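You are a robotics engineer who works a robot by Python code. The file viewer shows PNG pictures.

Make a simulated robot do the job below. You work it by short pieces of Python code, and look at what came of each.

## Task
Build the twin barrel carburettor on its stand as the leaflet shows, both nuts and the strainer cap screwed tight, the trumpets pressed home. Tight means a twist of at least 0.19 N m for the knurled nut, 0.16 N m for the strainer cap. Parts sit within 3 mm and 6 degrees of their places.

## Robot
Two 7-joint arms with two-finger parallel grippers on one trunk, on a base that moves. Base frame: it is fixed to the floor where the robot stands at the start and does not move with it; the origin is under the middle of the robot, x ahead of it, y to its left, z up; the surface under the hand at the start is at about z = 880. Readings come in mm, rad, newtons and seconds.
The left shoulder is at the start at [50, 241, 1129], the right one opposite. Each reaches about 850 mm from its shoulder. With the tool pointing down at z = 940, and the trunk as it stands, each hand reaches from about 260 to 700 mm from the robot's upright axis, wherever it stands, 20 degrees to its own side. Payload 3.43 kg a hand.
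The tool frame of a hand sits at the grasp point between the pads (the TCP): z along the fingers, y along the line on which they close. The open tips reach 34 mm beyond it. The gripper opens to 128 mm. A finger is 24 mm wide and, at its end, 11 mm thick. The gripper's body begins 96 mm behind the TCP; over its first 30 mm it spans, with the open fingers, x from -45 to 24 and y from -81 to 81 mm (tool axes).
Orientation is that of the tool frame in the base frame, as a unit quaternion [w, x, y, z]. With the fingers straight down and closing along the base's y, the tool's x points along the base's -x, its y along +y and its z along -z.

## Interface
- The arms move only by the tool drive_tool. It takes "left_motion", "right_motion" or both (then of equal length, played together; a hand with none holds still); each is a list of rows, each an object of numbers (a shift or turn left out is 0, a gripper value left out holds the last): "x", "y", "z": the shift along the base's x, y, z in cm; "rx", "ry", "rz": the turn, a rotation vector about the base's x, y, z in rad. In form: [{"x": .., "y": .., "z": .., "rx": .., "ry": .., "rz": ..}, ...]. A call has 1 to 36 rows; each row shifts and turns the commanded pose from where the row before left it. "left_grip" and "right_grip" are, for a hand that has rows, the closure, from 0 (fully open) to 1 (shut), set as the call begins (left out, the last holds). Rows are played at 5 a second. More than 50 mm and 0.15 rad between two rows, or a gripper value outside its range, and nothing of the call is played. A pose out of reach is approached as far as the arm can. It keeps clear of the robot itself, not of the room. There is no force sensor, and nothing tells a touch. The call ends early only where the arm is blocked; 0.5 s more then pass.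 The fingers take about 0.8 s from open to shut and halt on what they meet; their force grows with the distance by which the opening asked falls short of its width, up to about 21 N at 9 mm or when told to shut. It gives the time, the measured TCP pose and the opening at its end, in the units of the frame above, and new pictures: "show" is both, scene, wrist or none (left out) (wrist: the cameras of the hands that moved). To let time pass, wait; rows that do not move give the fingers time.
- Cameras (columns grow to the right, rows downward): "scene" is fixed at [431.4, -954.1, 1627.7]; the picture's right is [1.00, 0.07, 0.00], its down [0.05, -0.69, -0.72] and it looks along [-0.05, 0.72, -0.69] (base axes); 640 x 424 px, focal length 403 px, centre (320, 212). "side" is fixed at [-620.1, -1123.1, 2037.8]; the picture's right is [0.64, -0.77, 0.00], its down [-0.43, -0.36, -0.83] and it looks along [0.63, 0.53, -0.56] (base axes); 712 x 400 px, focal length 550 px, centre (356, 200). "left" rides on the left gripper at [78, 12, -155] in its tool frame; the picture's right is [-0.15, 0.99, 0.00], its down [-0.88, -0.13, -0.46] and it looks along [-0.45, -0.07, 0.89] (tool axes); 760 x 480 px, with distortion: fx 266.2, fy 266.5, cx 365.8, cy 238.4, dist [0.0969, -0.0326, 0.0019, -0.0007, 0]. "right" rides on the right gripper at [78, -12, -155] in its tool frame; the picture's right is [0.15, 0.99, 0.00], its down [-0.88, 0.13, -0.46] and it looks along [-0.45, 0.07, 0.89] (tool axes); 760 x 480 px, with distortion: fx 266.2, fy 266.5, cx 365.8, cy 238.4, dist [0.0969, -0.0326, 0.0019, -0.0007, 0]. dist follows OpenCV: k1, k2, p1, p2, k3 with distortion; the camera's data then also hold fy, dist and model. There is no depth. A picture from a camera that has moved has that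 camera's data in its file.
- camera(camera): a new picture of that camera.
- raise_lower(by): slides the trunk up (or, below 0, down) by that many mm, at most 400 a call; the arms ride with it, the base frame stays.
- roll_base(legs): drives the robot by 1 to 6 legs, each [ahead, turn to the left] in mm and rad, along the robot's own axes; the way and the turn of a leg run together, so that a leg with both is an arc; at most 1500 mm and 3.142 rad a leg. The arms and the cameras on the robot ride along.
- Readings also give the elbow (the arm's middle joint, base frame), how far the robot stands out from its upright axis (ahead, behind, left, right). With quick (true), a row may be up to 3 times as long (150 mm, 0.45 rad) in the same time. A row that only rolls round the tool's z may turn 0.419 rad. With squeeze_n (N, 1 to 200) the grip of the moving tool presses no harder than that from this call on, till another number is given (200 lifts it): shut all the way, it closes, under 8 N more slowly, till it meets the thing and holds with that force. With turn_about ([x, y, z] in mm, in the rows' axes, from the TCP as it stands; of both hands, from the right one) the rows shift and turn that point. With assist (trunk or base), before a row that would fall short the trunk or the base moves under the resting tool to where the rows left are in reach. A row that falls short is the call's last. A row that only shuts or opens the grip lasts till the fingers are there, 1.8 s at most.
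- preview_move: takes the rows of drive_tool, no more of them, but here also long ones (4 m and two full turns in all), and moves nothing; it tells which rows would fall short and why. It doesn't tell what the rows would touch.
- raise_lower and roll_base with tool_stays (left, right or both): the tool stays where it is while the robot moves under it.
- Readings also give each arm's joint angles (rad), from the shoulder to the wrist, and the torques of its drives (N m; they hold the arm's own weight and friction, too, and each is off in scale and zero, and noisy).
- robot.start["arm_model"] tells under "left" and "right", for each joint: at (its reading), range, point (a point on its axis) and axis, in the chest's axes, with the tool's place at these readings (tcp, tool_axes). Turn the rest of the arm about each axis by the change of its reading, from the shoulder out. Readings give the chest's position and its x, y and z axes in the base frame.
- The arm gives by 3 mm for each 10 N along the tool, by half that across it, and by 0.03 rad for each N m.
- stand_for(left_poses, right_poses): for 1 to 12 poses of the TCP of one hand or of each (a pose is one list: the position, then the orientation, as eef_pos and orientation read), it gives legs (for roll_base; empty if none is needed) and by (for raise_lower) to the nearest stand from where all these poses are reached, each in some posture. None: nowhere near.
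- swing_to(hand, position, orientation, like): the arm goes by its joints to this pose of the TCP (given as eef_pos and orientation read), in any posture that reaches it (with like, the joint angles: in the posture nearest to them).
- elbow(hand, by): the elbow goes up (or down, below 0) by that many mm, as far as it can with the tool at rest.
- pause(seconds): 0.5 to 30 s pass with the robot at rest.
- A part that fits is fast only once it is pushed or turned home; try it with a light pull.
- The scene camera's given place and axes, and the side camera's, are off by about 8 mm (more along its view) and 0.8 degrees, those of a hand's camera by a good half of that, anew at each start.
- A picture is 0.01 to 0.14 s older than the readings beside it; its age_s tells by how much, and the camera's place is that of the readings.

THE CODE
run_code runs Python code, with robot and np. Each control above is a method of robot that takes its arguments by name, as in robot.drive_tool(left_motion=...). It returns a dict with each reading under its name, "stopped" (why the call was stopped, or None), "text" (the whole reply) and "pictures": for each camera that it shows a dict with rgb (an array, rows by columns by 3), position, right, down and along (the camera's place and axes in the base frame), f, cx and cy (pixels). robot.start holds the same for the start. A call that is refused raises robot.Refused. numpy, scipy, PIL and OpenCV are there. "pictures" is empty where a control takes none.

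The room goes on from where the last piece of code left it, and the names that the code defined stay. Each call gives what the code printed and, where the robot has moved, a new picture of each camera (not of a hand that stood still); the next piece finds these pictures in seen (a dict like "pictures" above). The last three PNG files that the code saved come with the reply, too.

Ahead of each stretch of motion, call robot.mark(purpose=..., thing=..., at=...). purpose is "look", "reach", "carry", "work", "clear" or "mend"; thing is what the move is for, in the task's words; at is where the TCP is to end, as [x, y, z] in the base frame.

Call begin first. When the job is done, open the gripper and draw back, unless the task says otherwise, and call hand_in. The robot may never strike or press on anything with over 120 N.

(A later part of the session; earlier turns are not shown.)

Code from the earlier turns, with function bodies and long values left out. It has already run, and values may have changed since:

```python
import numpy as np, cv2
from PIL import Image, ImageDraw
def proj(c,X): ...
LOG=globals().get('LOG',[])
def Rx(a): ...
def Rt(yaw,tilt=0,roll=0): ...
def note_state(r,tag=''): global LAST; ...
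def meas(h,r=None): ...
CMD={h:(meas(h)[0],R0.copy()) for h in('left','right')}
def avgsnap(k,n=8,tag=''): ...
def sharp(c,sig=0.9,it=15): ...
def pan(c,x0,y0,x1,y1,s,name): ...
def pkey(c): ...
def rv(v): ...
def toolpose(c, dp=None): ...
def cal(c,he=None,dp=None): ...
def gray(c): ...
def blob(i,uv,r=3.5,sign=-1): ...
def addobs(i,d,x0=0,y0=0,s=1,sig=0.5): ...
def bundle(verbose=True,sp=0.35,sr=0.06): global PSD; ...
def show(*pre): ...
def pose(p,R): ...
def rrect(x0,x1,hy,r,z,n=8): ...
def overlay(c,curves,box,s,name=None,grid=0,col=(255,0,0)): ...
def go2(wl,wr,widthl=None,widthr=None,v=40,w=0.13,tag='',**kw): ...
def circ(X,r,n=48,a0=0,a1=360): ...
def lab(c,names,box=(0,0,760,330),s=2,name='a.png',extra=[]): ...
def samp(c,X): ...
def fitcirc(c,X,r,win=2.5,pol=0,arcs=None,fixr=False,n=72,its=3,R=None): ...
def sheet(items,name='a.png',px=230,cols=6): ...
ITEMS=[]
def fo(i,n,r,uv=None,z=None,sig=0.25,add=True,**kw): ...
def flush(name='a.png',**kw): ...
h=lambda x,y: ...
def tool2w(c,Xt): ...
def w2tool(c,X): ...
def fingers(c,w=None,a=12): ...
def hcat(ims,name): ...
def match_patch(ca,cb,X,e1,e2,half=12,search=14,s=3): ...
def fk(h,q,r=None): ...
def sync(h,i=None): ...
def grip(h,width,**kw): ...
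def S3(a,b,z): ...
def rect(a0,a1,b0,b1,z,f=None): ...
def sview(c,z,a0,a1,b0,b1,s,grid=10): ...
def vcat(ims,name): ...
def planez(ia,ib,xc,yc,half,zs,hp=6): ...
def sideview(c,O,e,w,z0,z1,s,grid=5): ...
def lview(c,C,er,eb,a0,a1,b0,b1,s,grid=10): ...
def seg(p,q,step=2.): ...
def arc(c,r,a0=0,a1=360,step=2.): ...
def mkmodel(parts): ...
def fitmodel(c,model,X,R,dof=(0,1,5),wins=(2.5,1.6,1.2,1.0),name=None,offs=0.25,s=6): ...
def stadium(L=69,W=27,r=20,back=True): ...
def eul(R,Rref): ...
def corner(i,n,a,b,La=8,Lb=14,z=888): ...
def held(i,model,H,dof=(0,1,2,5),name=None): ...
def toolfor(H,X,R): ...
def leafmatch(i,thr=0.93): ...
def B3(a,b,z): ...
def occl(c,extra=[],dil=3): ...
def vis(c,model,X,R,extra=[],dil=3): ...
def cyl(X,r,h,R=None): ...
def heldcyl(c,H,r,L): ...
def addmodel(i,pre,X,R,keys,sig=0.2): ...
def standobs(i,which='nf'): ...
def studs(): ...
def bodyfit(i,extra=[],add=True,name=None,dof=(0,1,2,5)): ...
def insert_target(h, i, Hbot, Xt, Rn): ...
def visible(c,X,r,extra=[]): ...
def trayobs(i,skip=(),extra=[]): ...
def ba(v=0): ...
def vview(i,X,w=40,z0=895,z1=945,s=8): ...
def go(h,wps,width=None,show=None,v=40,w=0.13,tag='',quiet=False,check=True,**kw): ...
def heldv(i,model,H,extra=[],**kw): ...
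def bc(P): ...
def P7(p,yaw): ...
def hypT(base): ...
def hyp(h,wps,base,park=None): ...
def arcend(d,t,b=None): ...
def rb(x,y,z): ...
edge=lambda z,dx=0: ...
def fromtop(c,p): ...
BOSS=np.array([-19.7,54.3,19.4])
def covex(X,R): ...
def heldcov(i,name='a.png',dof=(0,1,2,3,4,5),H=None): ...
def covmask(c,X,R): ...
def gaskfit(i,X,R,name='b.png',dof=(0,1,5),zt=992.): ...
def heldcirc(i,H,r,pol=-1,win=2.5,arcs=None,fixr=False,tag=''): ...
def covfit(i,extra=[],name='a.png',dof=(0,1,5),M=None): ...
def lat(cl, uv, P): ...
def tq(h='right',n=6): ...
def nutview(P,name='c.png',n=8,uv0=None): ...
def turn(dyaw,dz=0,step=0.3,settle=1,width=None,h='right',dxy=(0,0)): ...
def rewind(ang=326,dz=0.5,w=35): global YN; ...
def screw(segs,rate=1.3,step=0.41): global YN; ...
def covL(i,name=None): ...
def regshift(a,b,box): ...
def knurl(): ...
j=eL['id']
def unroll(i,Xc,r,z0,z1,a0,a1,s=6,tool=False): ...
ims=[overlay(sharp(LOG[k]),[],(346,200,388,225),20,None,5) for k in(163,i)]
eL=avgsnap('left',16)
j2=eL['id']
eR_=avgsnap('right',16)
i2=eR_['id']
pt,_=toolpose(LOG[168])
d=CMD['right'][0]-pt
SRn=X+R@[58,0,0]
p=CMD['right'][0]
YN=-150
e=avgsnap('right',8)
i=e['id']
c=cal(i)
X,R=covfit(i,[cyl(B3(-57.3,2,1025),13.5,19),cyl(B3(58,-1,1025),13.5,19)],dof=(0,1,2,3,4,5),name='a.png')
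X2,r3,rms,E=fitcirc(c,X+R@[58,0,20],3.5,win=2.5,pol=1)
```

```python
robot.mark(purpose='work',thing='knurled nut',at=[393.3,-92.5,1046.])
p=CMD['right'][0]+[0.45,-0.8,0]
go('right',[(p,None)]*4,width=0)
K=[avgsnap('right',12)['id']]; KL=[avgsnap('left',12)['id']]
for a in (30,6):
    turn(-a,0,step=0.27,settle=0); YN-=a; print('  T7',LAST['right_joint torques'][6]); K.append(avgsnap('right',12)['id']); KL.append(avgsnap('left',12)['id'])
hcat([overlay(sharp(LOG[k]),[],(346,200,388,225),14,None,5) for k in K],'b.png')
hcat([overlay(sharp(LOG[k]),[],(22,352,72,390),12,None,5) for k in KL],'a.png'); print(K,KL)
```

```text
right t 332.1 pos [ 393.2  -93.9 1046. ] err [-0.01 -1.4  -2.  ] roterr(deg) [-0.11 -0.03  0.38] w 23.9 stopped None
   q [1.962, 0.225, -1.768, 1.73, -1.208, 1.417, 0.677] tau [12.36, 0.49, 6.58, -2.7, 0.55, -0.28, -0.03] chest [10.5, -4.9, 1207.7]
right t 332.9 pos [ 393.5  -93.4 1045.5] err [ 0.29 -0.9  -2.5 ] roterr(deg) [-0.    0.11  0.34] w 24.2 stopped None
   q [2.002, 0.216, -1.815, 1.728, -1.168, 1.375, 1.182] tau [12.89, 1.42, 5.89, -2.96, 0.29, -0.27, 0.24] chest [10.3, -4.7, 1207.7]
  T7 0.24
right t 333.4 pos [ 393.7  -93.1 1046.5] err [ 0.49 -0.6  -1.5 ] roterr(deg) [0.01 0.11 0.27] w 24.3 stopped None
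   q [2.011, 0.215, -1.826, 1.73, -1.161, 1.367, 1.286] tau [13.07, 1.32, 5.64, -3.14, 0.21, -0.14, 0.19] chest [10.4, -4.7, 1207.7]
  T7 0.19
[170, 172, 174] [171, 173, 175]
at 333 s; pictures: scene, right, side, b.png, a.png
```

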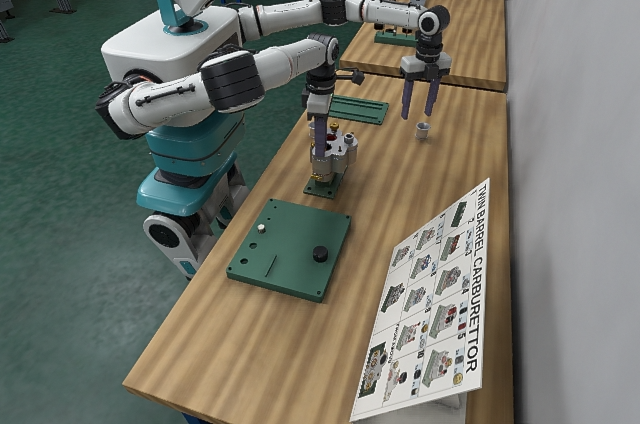

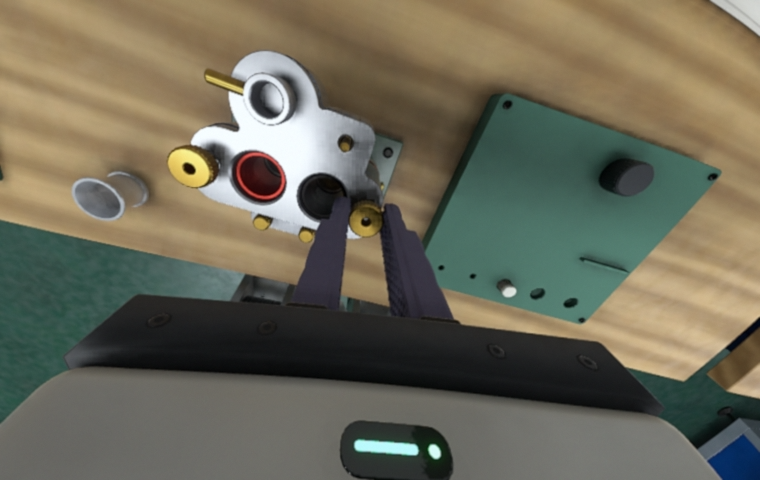

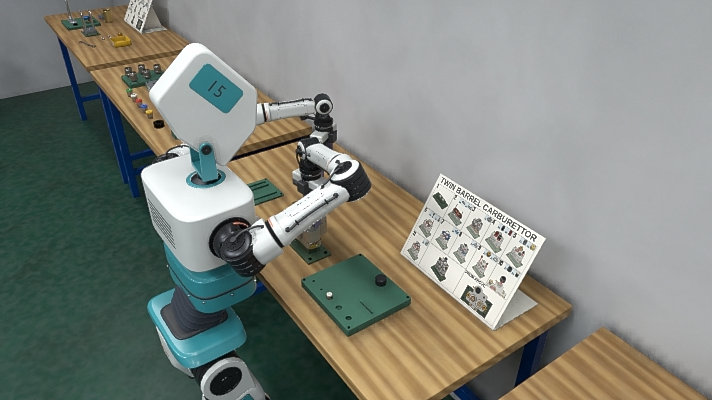

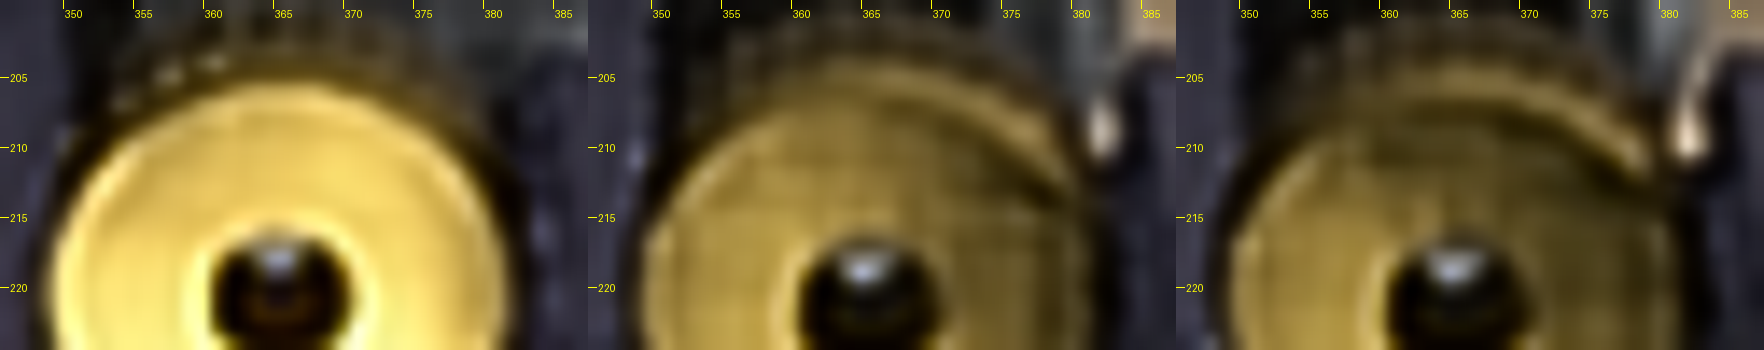

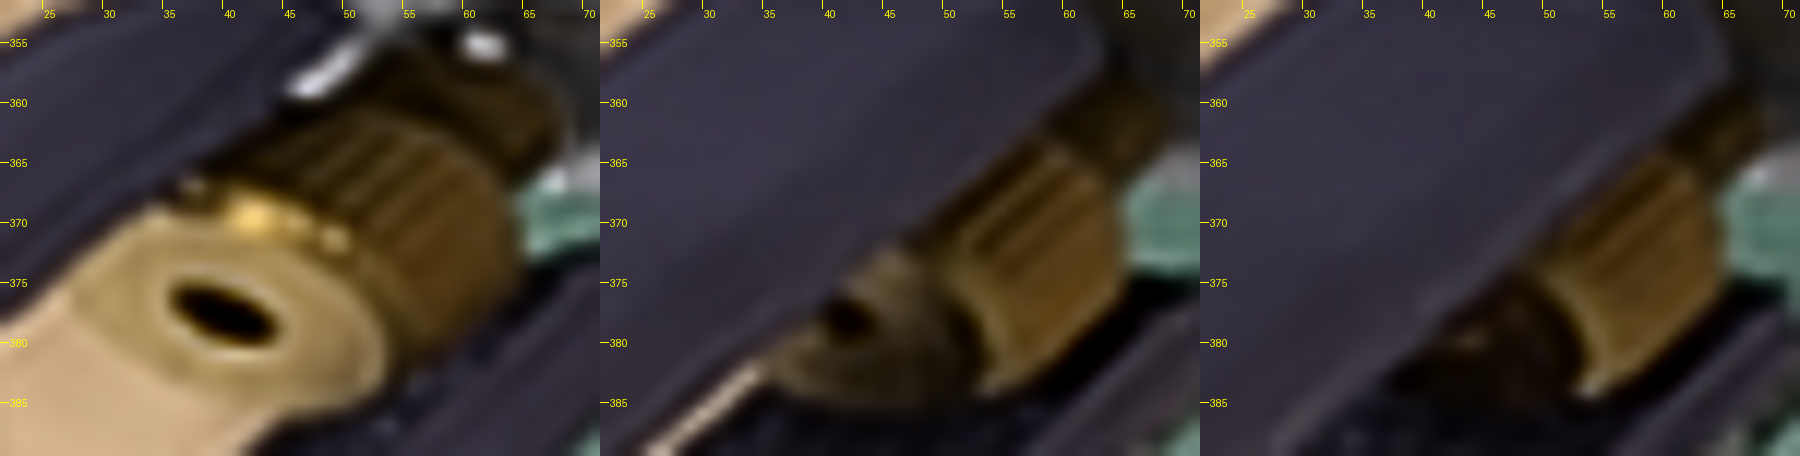

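```python
turn(-33,0,step=0.3,settle=0); YN-=33; print('  T7',LAST['right_joint torques'][6],YN)
```

```text
right t 334.1 pos [ 393.6  -92.7 1046.3] err [ 0.39 -0.2  -1.7 ] roterr(deg) [0.04 0.11 0.46] w 24.2 stopped None
   q [2.077, 0.195, -1.899, 1.731, -1.096, 1.299, 1.829] tau [12.7, 2.09, 5.45, -3.29, 0.19, 0.07, 0.12] chest [10.5, -4.7, 1208.1]
  T7 0.12 -219
at 334 s; pictures: scene, right, side
```

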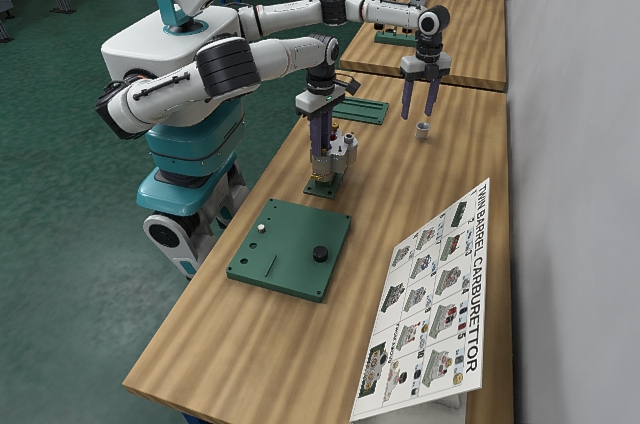

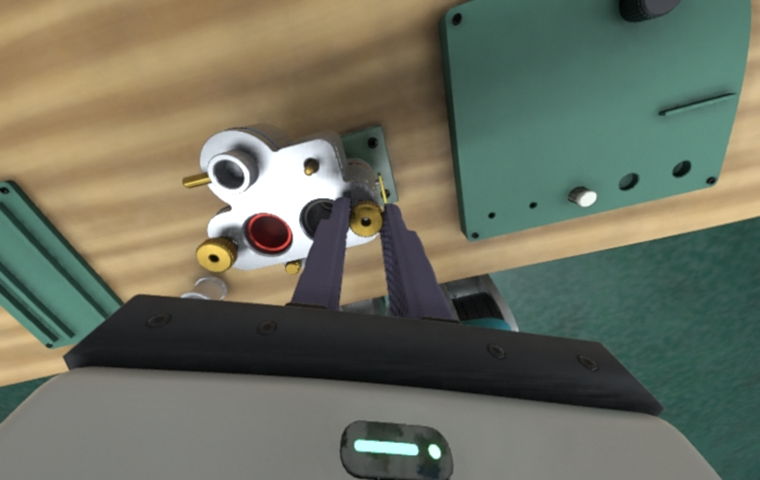

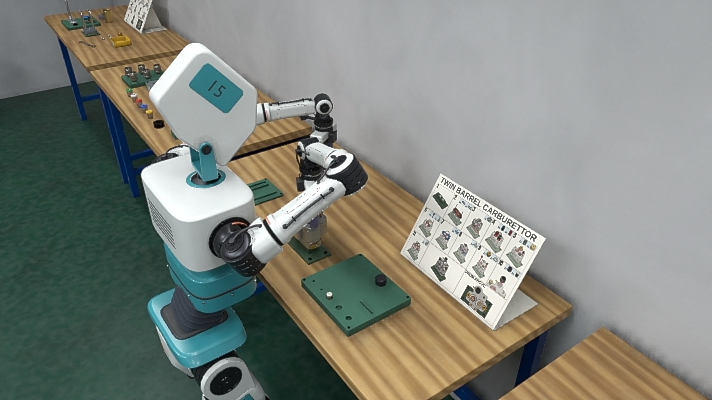

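```python
BO=X+R@BOSS; print('boss',BO,bc(BO))
robot.mark(purpose='clear',thing='knurled nut',at=[393.,-93.,1072.])
grip('right',38)
p=CMD['right'][0]
go('right',[(p+[0,0,26],Rt(YN+15),13)],w=0.149,quiet=True)
robot.mark(purpose='reach',thing='strainer',at=[256.7,-287.,946.])
ST=np.array([256.7,-287.0,920.0]); Rn=Rt(-130)
go('right',[([345,-170,1068],Rt(-178),32),([275,-265,1010],Rt(-142),34),([ST[0],ST[1],978],Rn,22),([ST[0],ST[1],963],Rn,8),([ST[0],ST[1],963],Rn)],w=0.149,width=32)
e=avgsnap('right',8); i=e['id']; c=cal(i)
X2,r3,rms,E=fitcirc(c,ST,8.2,win=2.5,pol=-1); print(i,X2,r3,w2tool(c,X2)); ITEMS.append((c,X2,r3,E,'i')); flush('a.png',px=400)
eL=avgsnap('left',10); j=eL['id']; overlay(sharp(eL),[],(0,215,200,410),5,'b.png',10); print(j)
```

```text
boss [ 466.29  -33.18 1024.42] [ -19.01   54.28 1024.42]
right t 334.9 pos [ 393.6  -92.9 1046.3] err [ 0.39 -0.4  -1.7 ] roterr(deg) [ 0.15  0.07 -0.01] w 38.3 stopped None
   q [2.077, 0.195, -1.901, 1.731, -1.096, 1.299, 1.838] tau [12.73, 1.7, 5.62, -3.51, 0.12, -0.05, 0.03] chest [10.4, -4.7, 1208.1]
right t 338.9 pos [ 257.9 -288.1  960.7] err [ 1.2 -1.1 -2.3] roterr(deg) [0.06 0.15 0.05] w 32.1 stopped None
   q [1.899, 1.047, -1.984, 2.41, -1.553, 1.365, 0.223] tau [8.28, -1.02, 4.75, -0.59, 0.02, -0.15, -0.02] chest [10.5, -4.5, 1211.5]
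176 [ 258.07 -287.23  920.  ] 8.46609843923657 [[ 0.83 -0.97 40.69]]
177
at 339 s; pictures: scene, right, side, a.png, b.png
```

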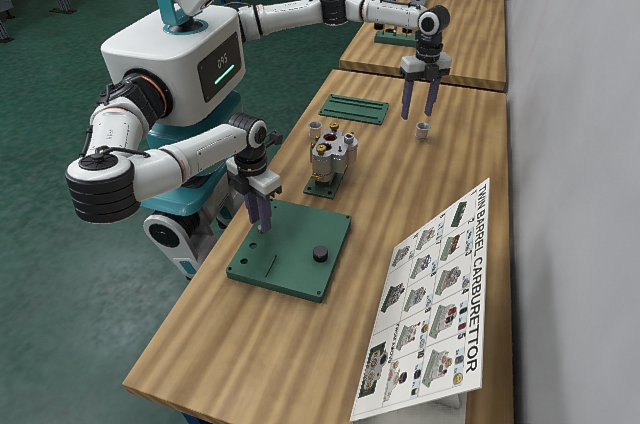

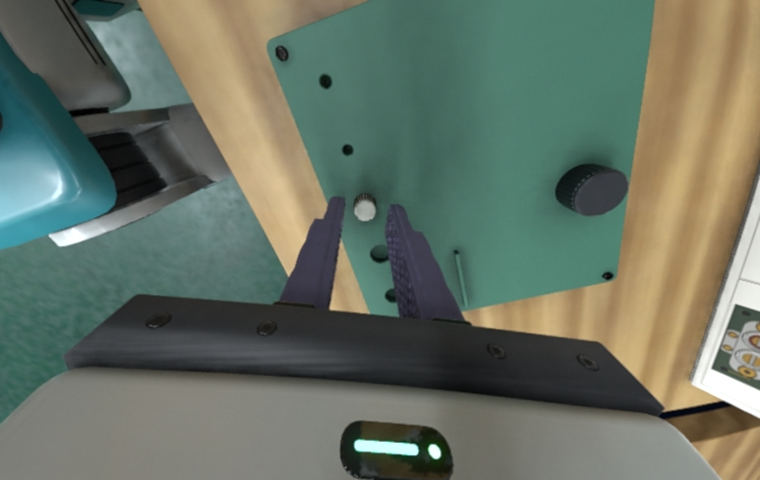

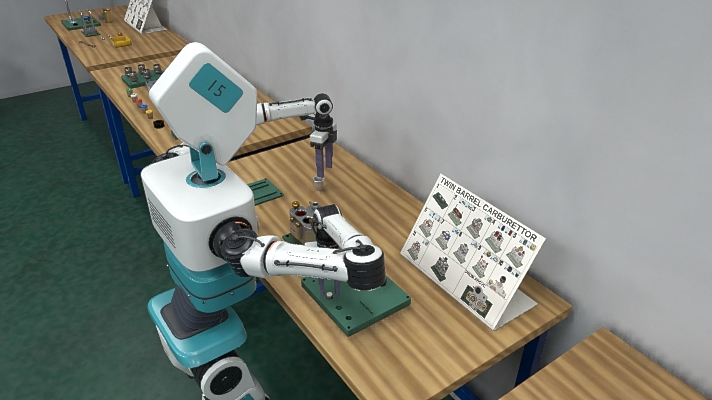

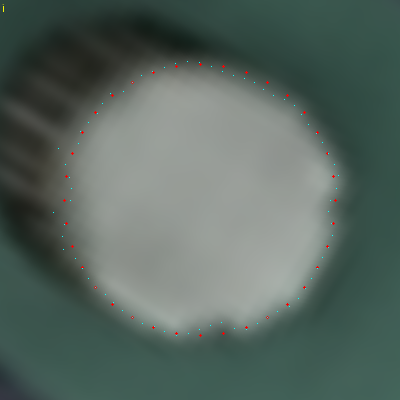

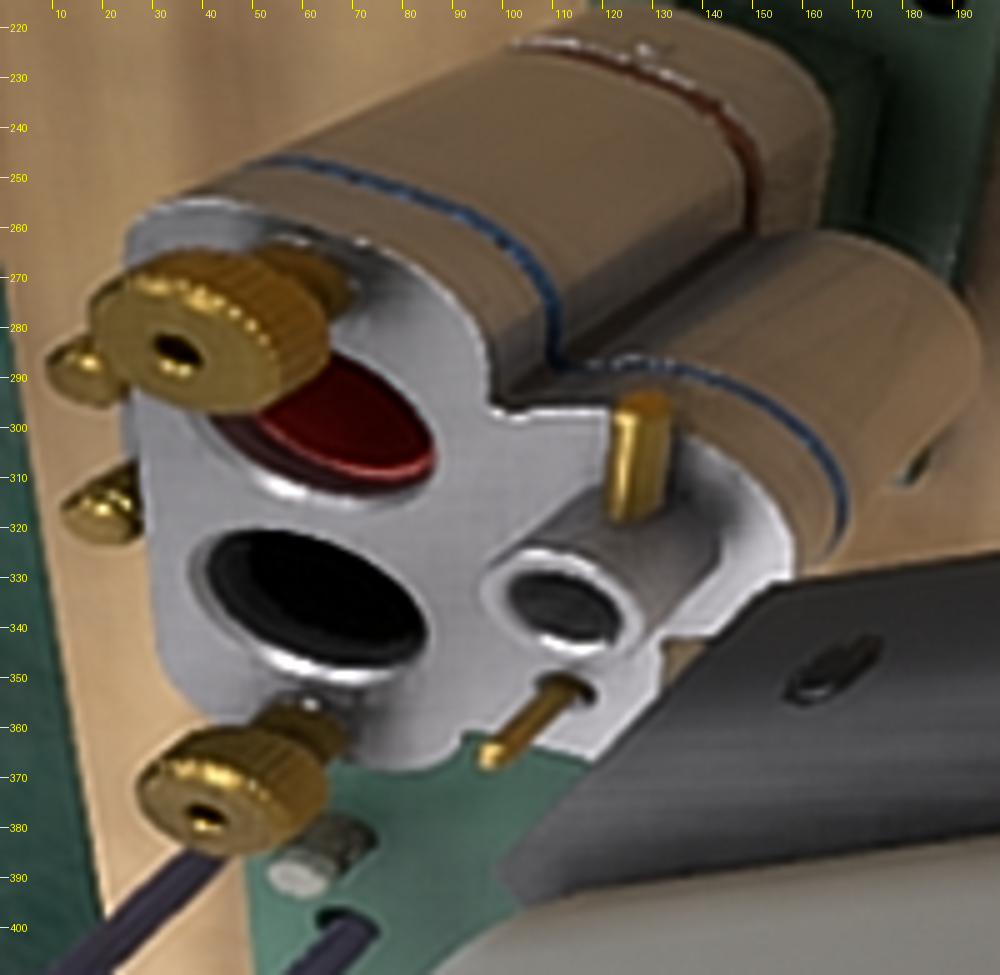

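```python
p=CMD['right'][0]+[-0.2,1.0,-15.0]
go('right',[(p,None,8),(p,None)])
e=avgsnap('right',6); i=e['id']; c=cal(i)
X2,r3,rms,E=fitcirc(c,X2,8.3,win=2,pol=-1); H=w2tool(c,X2)[0]; print(X2,r3,H)
if abs(H[0])>2 or abs(H[1])>1.5: raise RuntimeError('off')
grip('right',0,squeeze_n=9)
robot.mark(purpose='carry',thing='strainer',at=[466.3,-33.2,1060.])
go('right',[(p+[0,0,14],None,7),(p+[0,0,44],None,30)])
e=avgsnap('right',10); i=e['id']; c=cal(i)
X_,HS=heldcirc(i,[H[0],0,H[2]],8.3,pol=-1,win=2,tag='o'); flush('b.png',px=400)
eL=avgsnap('left',12); j=eL['id']; overlay(sharp(eL),[],(10,355,100,430),10,'a.png',10); print(i,j)
```

```text
right t 339.7 pos [ 258.1 -287.1  945.8] err [ 1.6 -1.1 -2.2] roterr(deg) [0.06 0.15 0.05] w 32.1 stopped None
   q [1.861, 1.037, -2.004, 2.405, -1.606, 1.34, 0.234] tau [8.8, -0.78, 4.66, -0.12, 0.02, -0.07, -0.08] chest [10.6, -4.5, 1211.5]
[ 257.47 -286.64  920.  ] 8.332457794497811 [-0.03 -1.1  25.79]
right t 341.4 pos [ 257.9 -287.3  945.8] err [ 1.4 -1.3 -2.2] roterr(deg) [0.06 0.15 0.05] w 15.6 stopped None
   q [1.861, 1.038, -2.005, 2.405, -1.606, 1.34, 0.234] tau [8.59, -1.15, 4.95, -0.57, 0.1, -0.08, -0.02] chest [10.5, -4.5, 1211.5]
right t 342.5 pos [ 255.9 -286.7  989.6] err [-0.6 -0.7 -2.4] roterr(deg) [0.06 0.15 0.05] w 15.6 stopped None
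   q [1.948, 1.056, -1.916, 2.41, -1.457, 1.426, 0.208] tau [7.94, -2.16, 4.79, -1.63, 0.1, -0.09, -0.04] chest [10.6, -4.6, 1211.5]
  held o [ 1.01 -1.14 25.79] r 8.70 rms 0.46 world [ 255.72 -285.18  963.81] body [278.31 -85.2  963.81]
179 180
at 342 s; pictures: scene, right, side, b.png, a.png
```

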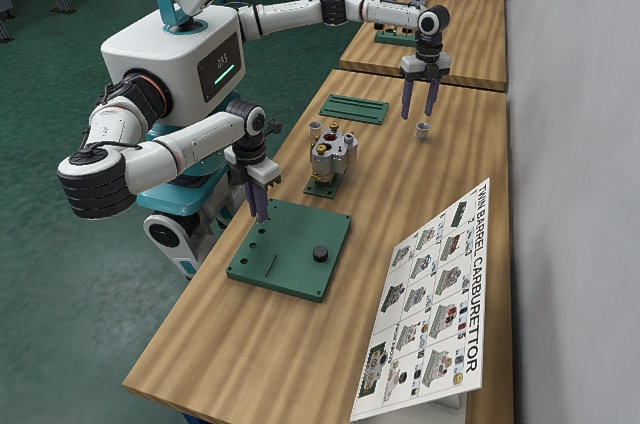

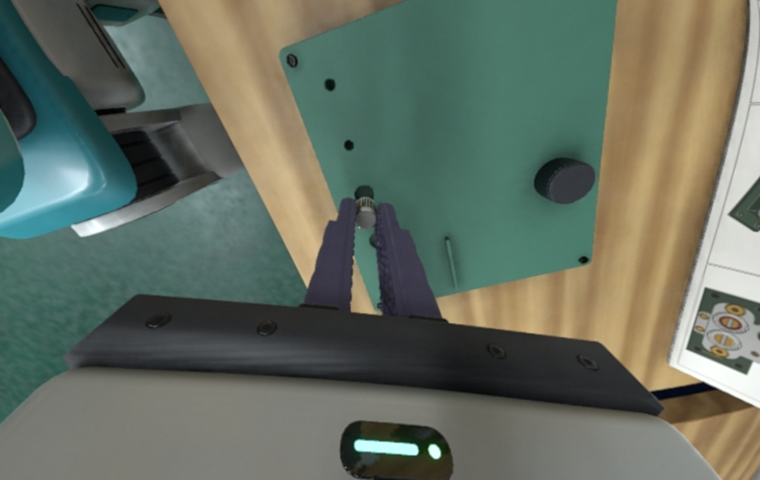

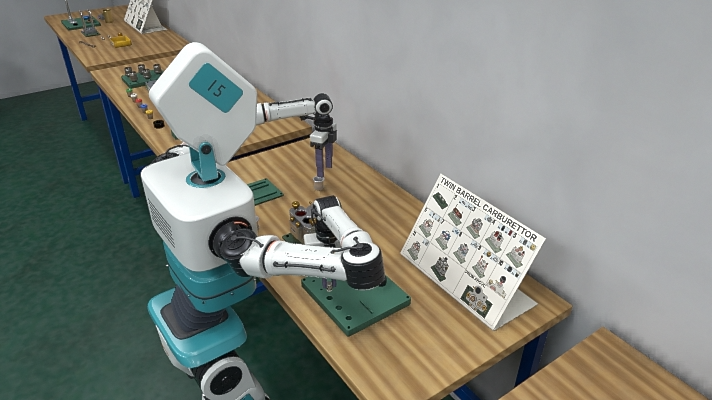

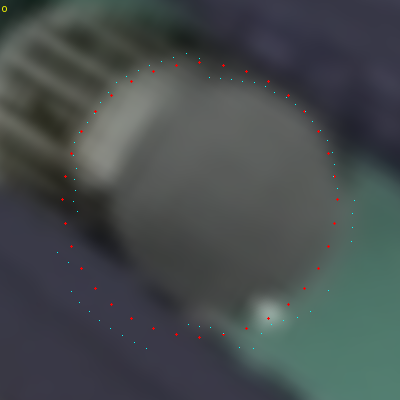

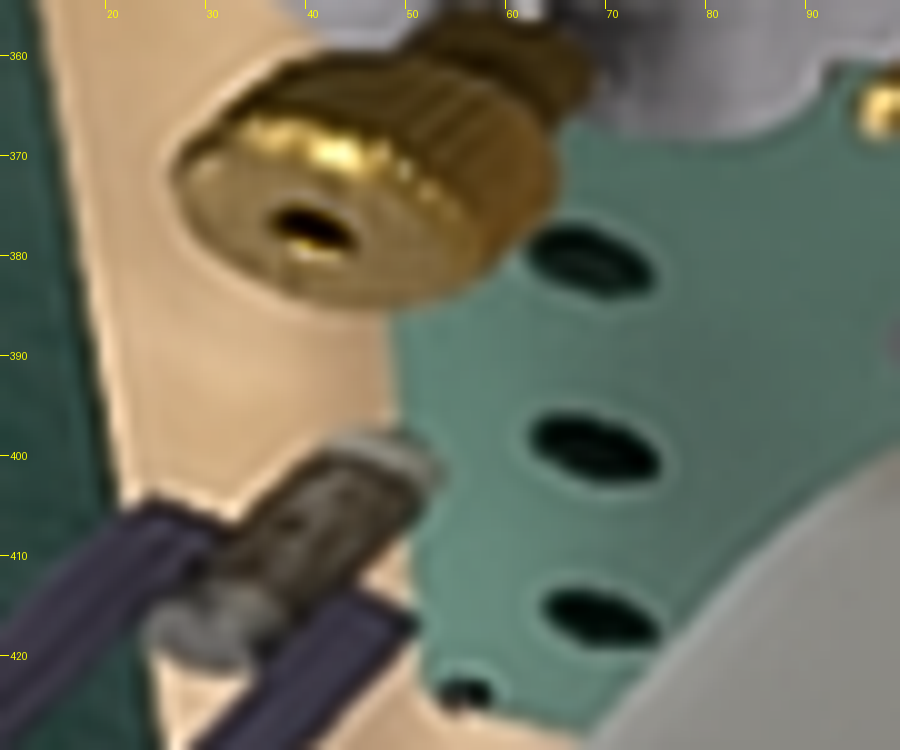

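```python
cl=cal(180); pt,_=meas('right'); a=lat(cl,[31,418.2],pt); b=lat(cl,[46.8,402],pt); print(a,b); LS=a[1]-b[1]+1; print('len',LS)
HS=np.array([0.0,-0.1,25.8]); assert 20<LS<34
Ra=Rt(-112); pa=BO+[0,0,HS[2]+LS+6+2.3]; print(pa)
go('right',[([300,-235,1060],Rt(-126),40),([380,-140,1098],Rt(-120),40),(pa+[-8,-9,7],Ra,35),(pa,Ra,8),(pa,Ra)])
e=avgsnap('right',10); i=e['id']; c=cal(i); print(i)
def exn(): return [cyl(B3(-57.5,1,1025),13.5,19),cyl(B3(58,-0.5,1025),13.5,19)]
X,R=covfit(i,[heldcyl(c,HS,9,LS)]+exn(),dof=(0,1,5),name='a.png'); print('boss',X+R@BOSS)
pt,Rt_=toolpose(e); print('strainer bottom',pt+Rt_@[HS[0],HS[1],HS[2]+LS])
Image.fromarray(sharp(e)['rgb'][165:245,325:405]).resize((800,800),Image.LANCZOS).save('b.png')
eL=avgsnap('left',12); j=eL['id']; overlay(sharp(eL),[],(50,300,150,390),9,'c.png',10); print(j)
```

```text
(1.61, 960.96, array([ 0.77, -0.64])) (0.95, 937.36, array([ 0.77, -0.64]))
len 24.600000000000023
[ 466.29  -33.18 1083.12]
right t 345.4 pos [ 464.9  -34.4 1079.1] err [-1.39 -1.22 -4.02] roterr(deg) [-0.28 -0.19  0.24] w 15.6 stopped None
   q [1.927, -0.054, -1.702, 1.234, -1.192, 1.553, -0.159] tau [14.09, 2.52, 5.74, -2.78, 0.08, -0.06, -0.02] chest [10.8, -3.4, 1208.8]
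181
   fit med 0.11 px, ok 126/126, off [-0.57  0.76]
  cover [   0.46   -0.44 1005.  ] [ 0.    0.   -1.15]
boss [ 466.02  -33.75 1024.4 ]
strainer bottom [ 465.04  -34.57 1028.7 ]
182
at 345 s; pictures: scene, right, side, a.png, b.png, c.png
```

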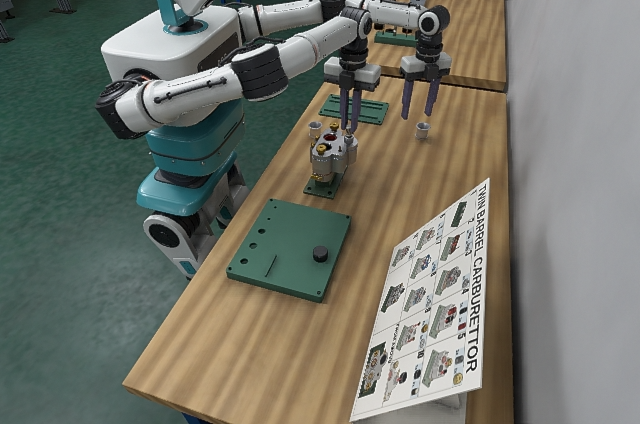

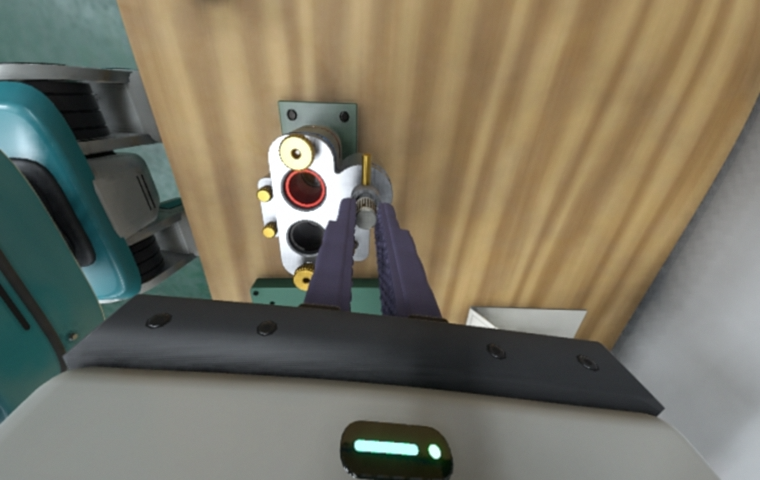

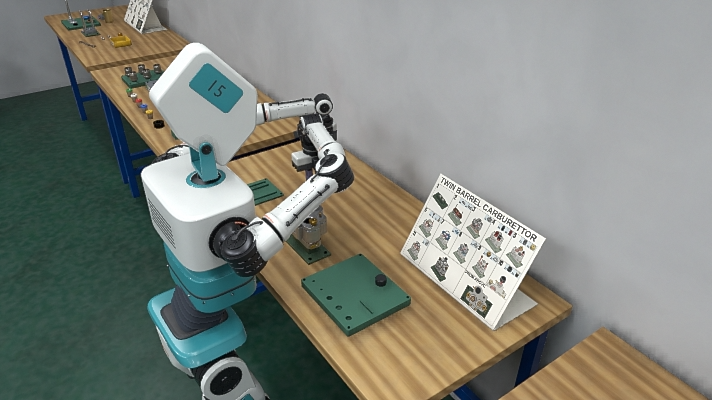

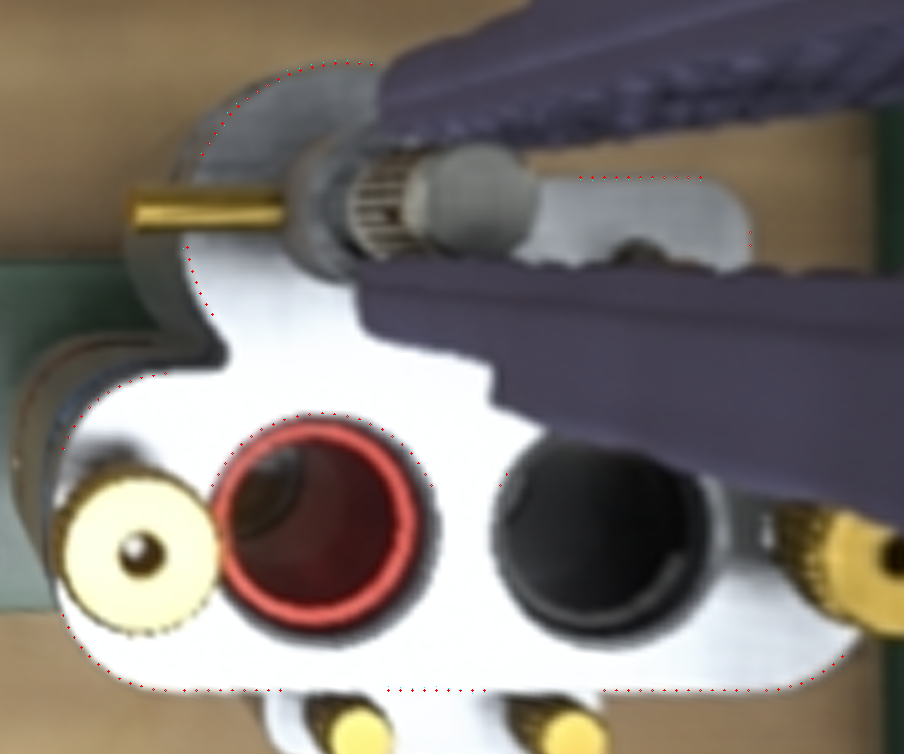

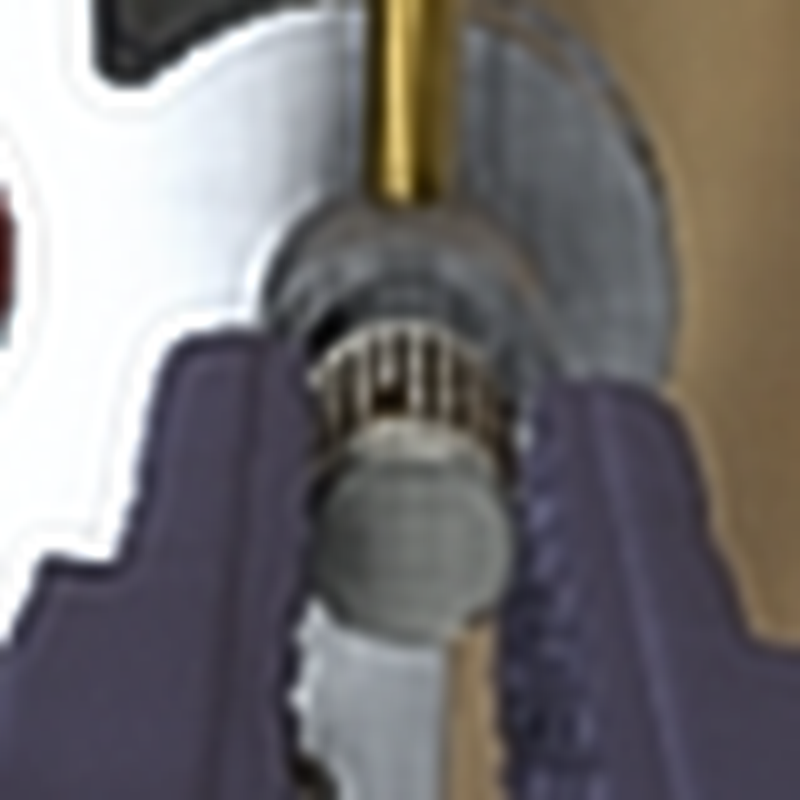

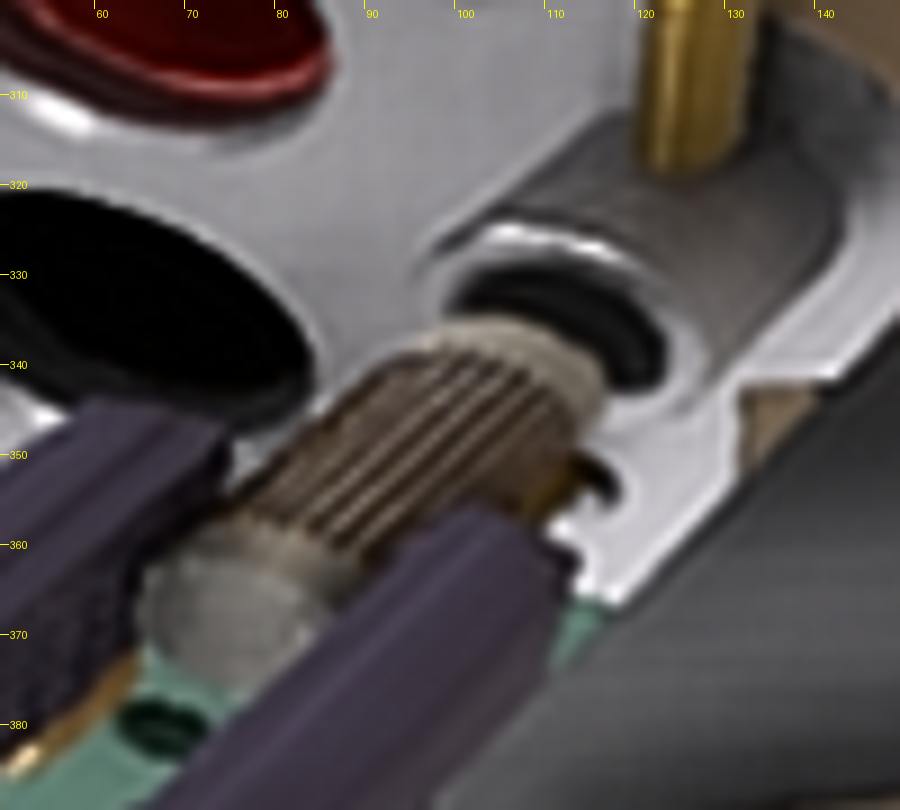

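```python
cl=cal(182); print(lat(cl,[106.3,341.3],BO),lat(cl,[75.5,369],BO),lat(cl,[111.7,336],BO))
p=CMD['right'][0]+[0.8,0.7,0]
go('right',[(p+[0,0,-1.5],None),(p+[0,0,-10],None,3),(p+[0,0,-18.5],None,4.5),(p+[0,0,-18.5],None)])
eL=avgsnap('left',8); j=eL['id']; overlay(sharp(eL),[],(50,300,150,390),9,'c.png',10); print(j)
```

```text
(0.23, 1026.82, array([ 0.76, -0.65])) (-0.01, 1053.46, array([ 0.76, -0.65])) (-0.02, 1021.24, array([ 0.76, -0.65]))
right t 347.0 pos [ 466.7  -33.5 1061.3] err [-0.39 -1.02 -3.32] roterr(deg) [-0.22 -0.29  0.24] w 15.6 stopped None
   q [1.899, -0.052, -1.721, 1.255, -1.213, 1.52, -0.147] tau [14.34, 2.98, 5.9, -2.58, 0.11, -0.09, -0.01] chest [10.6, -3.5, 1208.8]
183
at 347 s; pictures: scene, right, side, c.png
```

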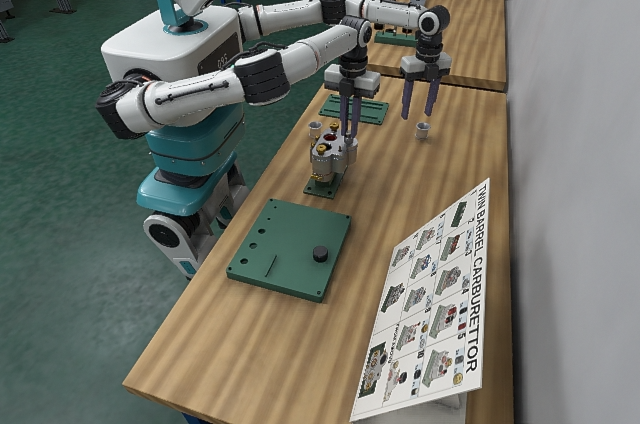

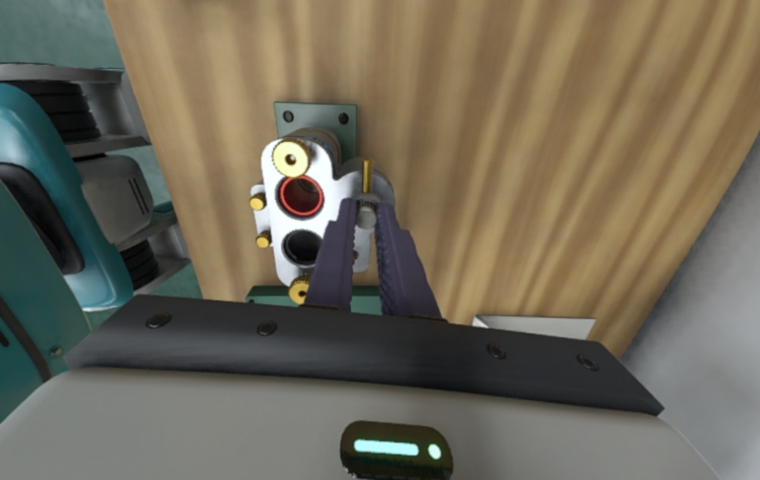

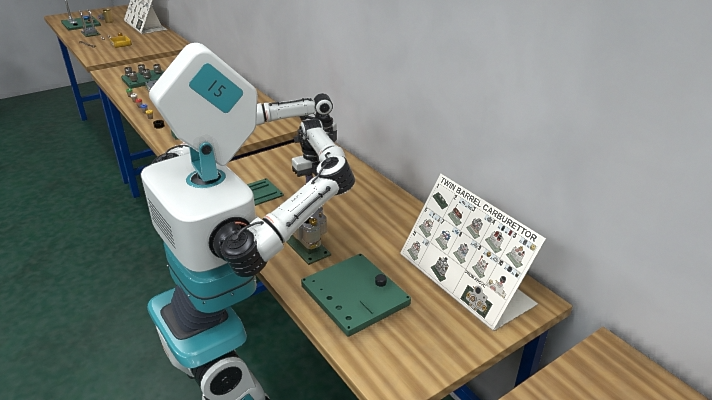

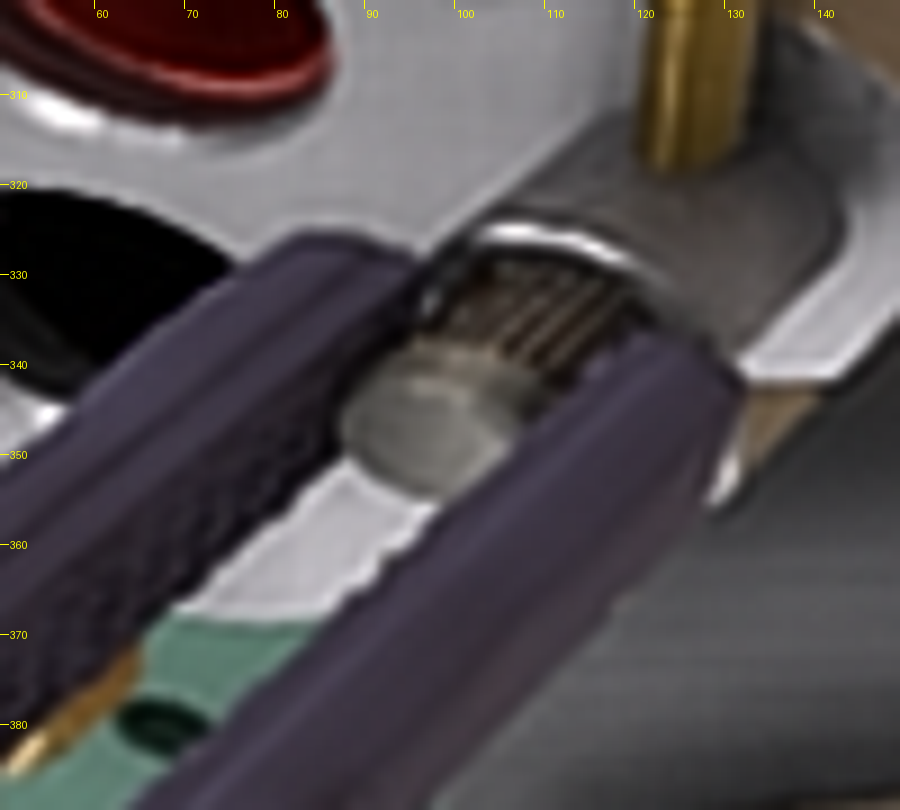

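```python
p=CMD['right'][0]
go('right',[(p+[0,0,-3],None,3),(p+[0,0,-3],None)])
robot.mark(purpose='clear',thing='strainer',at=[466.,-33.,1085.])
grip('right',50,squeeze_n=200)
eL=avgsnap('left',10); j=eL['id']; overlay(sharp(eL),[],(70,300,150,370),11,'c.png',10); print(j)
e=avgsnap('right',8); Image.fromarray(sharp(e)['rgb'][165:245,325:405]).resize((720,720),Image.LANCZOS).save('b.png')
```

```text
right t 347.6 pos [ 465.8  -32.4 1059.9] err [-1.29  0.08 -1.72] roterr(deg) [-0.13 -0.22  0.08] w 15.6 stopped None
   q [1.895, -0.052, -1.723, 1.257, -1.215, 1.517, -0.145] tau [13.47, 2.4, 5.54, -2.45, 0.04, -0.15, 0.01] chest [10.7, -3.5, 1208.8]
right t 348.3 pos [ 465.8  -32.4 1059.9] err [-1.29  0.08 -1.72] roterr(deg) [-0.13 -0.22  0.08] w 49.9 stopped None
   q [1.895, -0.052, -1.723, 1.257, -1.215, 1.517, -0.145] tau [13.85, 2.45, 5.67, -2.74, 0.11, -0.09, -0.02] chest [10.6, -3.5, 1208.8]
184
at 348 s; pictures: scene, right, side, c.png, b.png
```

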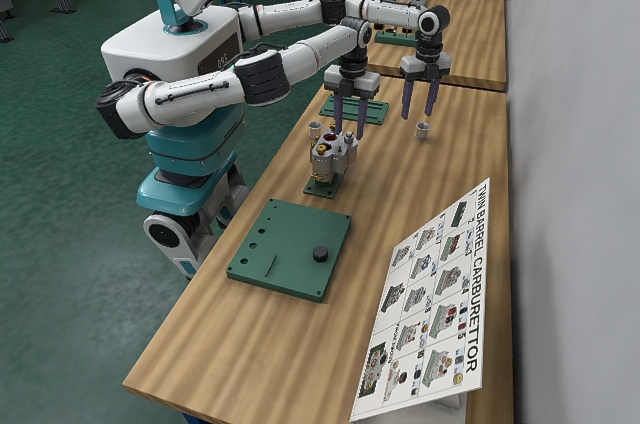

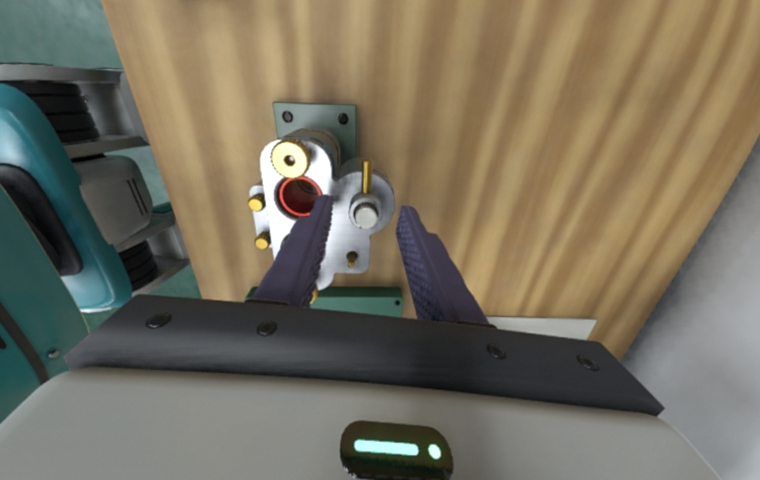

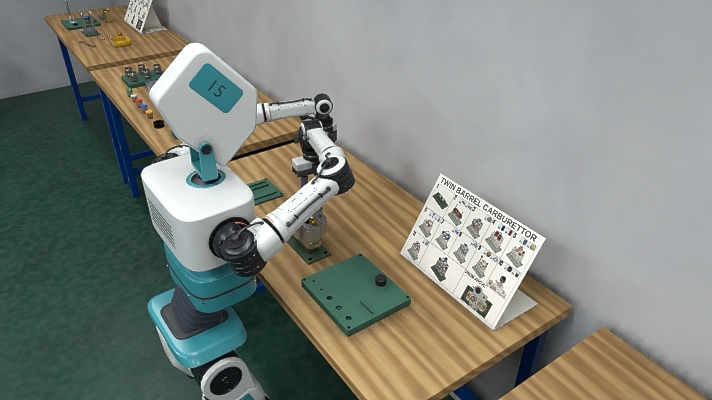

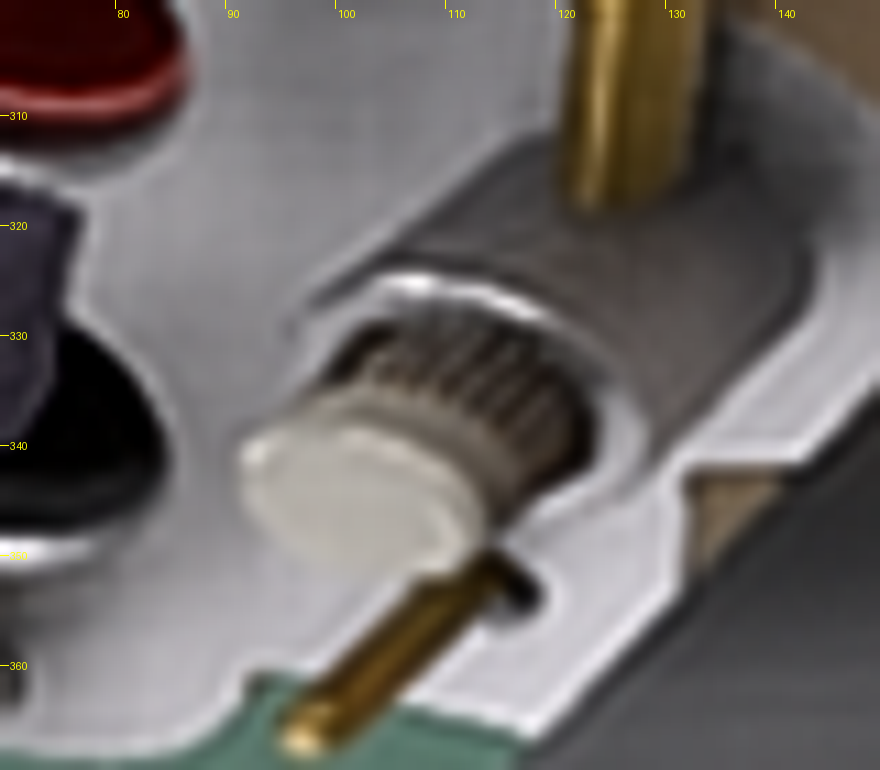

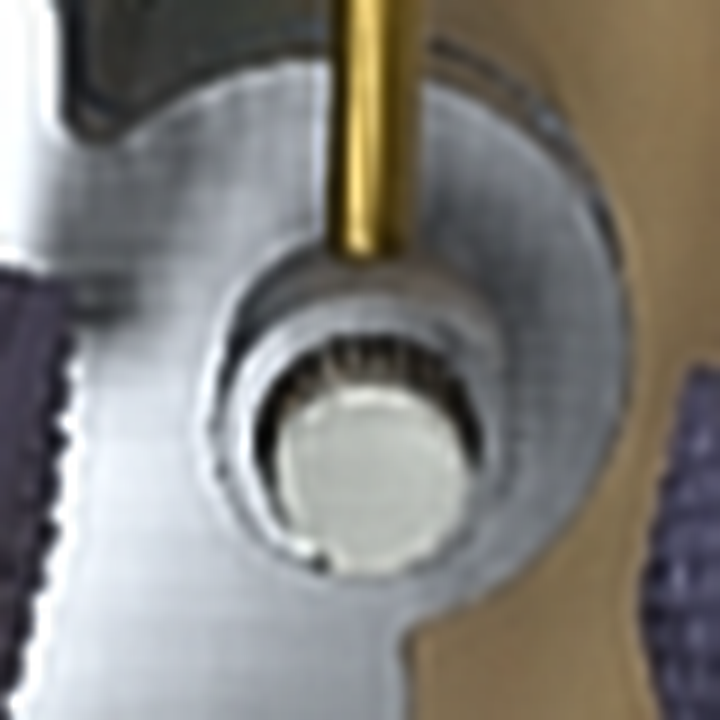

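```python
cl=cal(184); print('strainer top',lat(cl,[102.3,345],BO))
p=CMD['right'][0]
go('right',[(p+[0,0,22],Rt(-104),22)],w=0.149,quiet=True)
robot.mark(purpose='reach',thing='strainer cap',at=[405.4,-362.,948.5])
CP=np.array([405.4,-362.0,927.6]); Rn=Rt(-30)
go('right',[([452,-130,1082],Rt(-80),38),([420,-300,1025],Rt(-45),40),([CP[0],CP[1],985],Rn,32),([CP[0],CP[1],972],Rn,7),([CP[0],CP[1],972],Rn)],w=0.149)
e=avgsnap('right',10); i=e['id']; c=cal(i)
X2,r3,rms,E=fitcirc(c,CP,16.5,win=2.5,pol=0,arcs=[(-130,70)]); print(i,X2,r3,w2tool(c,X2)); ITEMS.append((c,X2,r3,E,'i')); flush('a.png',px=600)
```

```text
strainer top (0.26, 1030.84, array([ 0.76, -0.65]))
right t 352.1 pos [ 406.3 -361.8  970.7] err [ 0.9  0.2 -1.3] roterr(deg) [-0.11  0.03  0.2 ] w 49.9 stopped None
   q [1.733, 0.895, -1.789, 1.77, -1.489, 1.463, -1.991] tau [12.08, -0.82, 6.63, -0.87, 0.1, -0.08, 0.0] chest [10.8, -4.4, 1208.2]
186 [ 405.82 -361.42  927.6 ] 17.030640647953277 [[ 0.62 -0.42 43.1 ]]
at 352 s; pictures: scene, right, side, a.png
```

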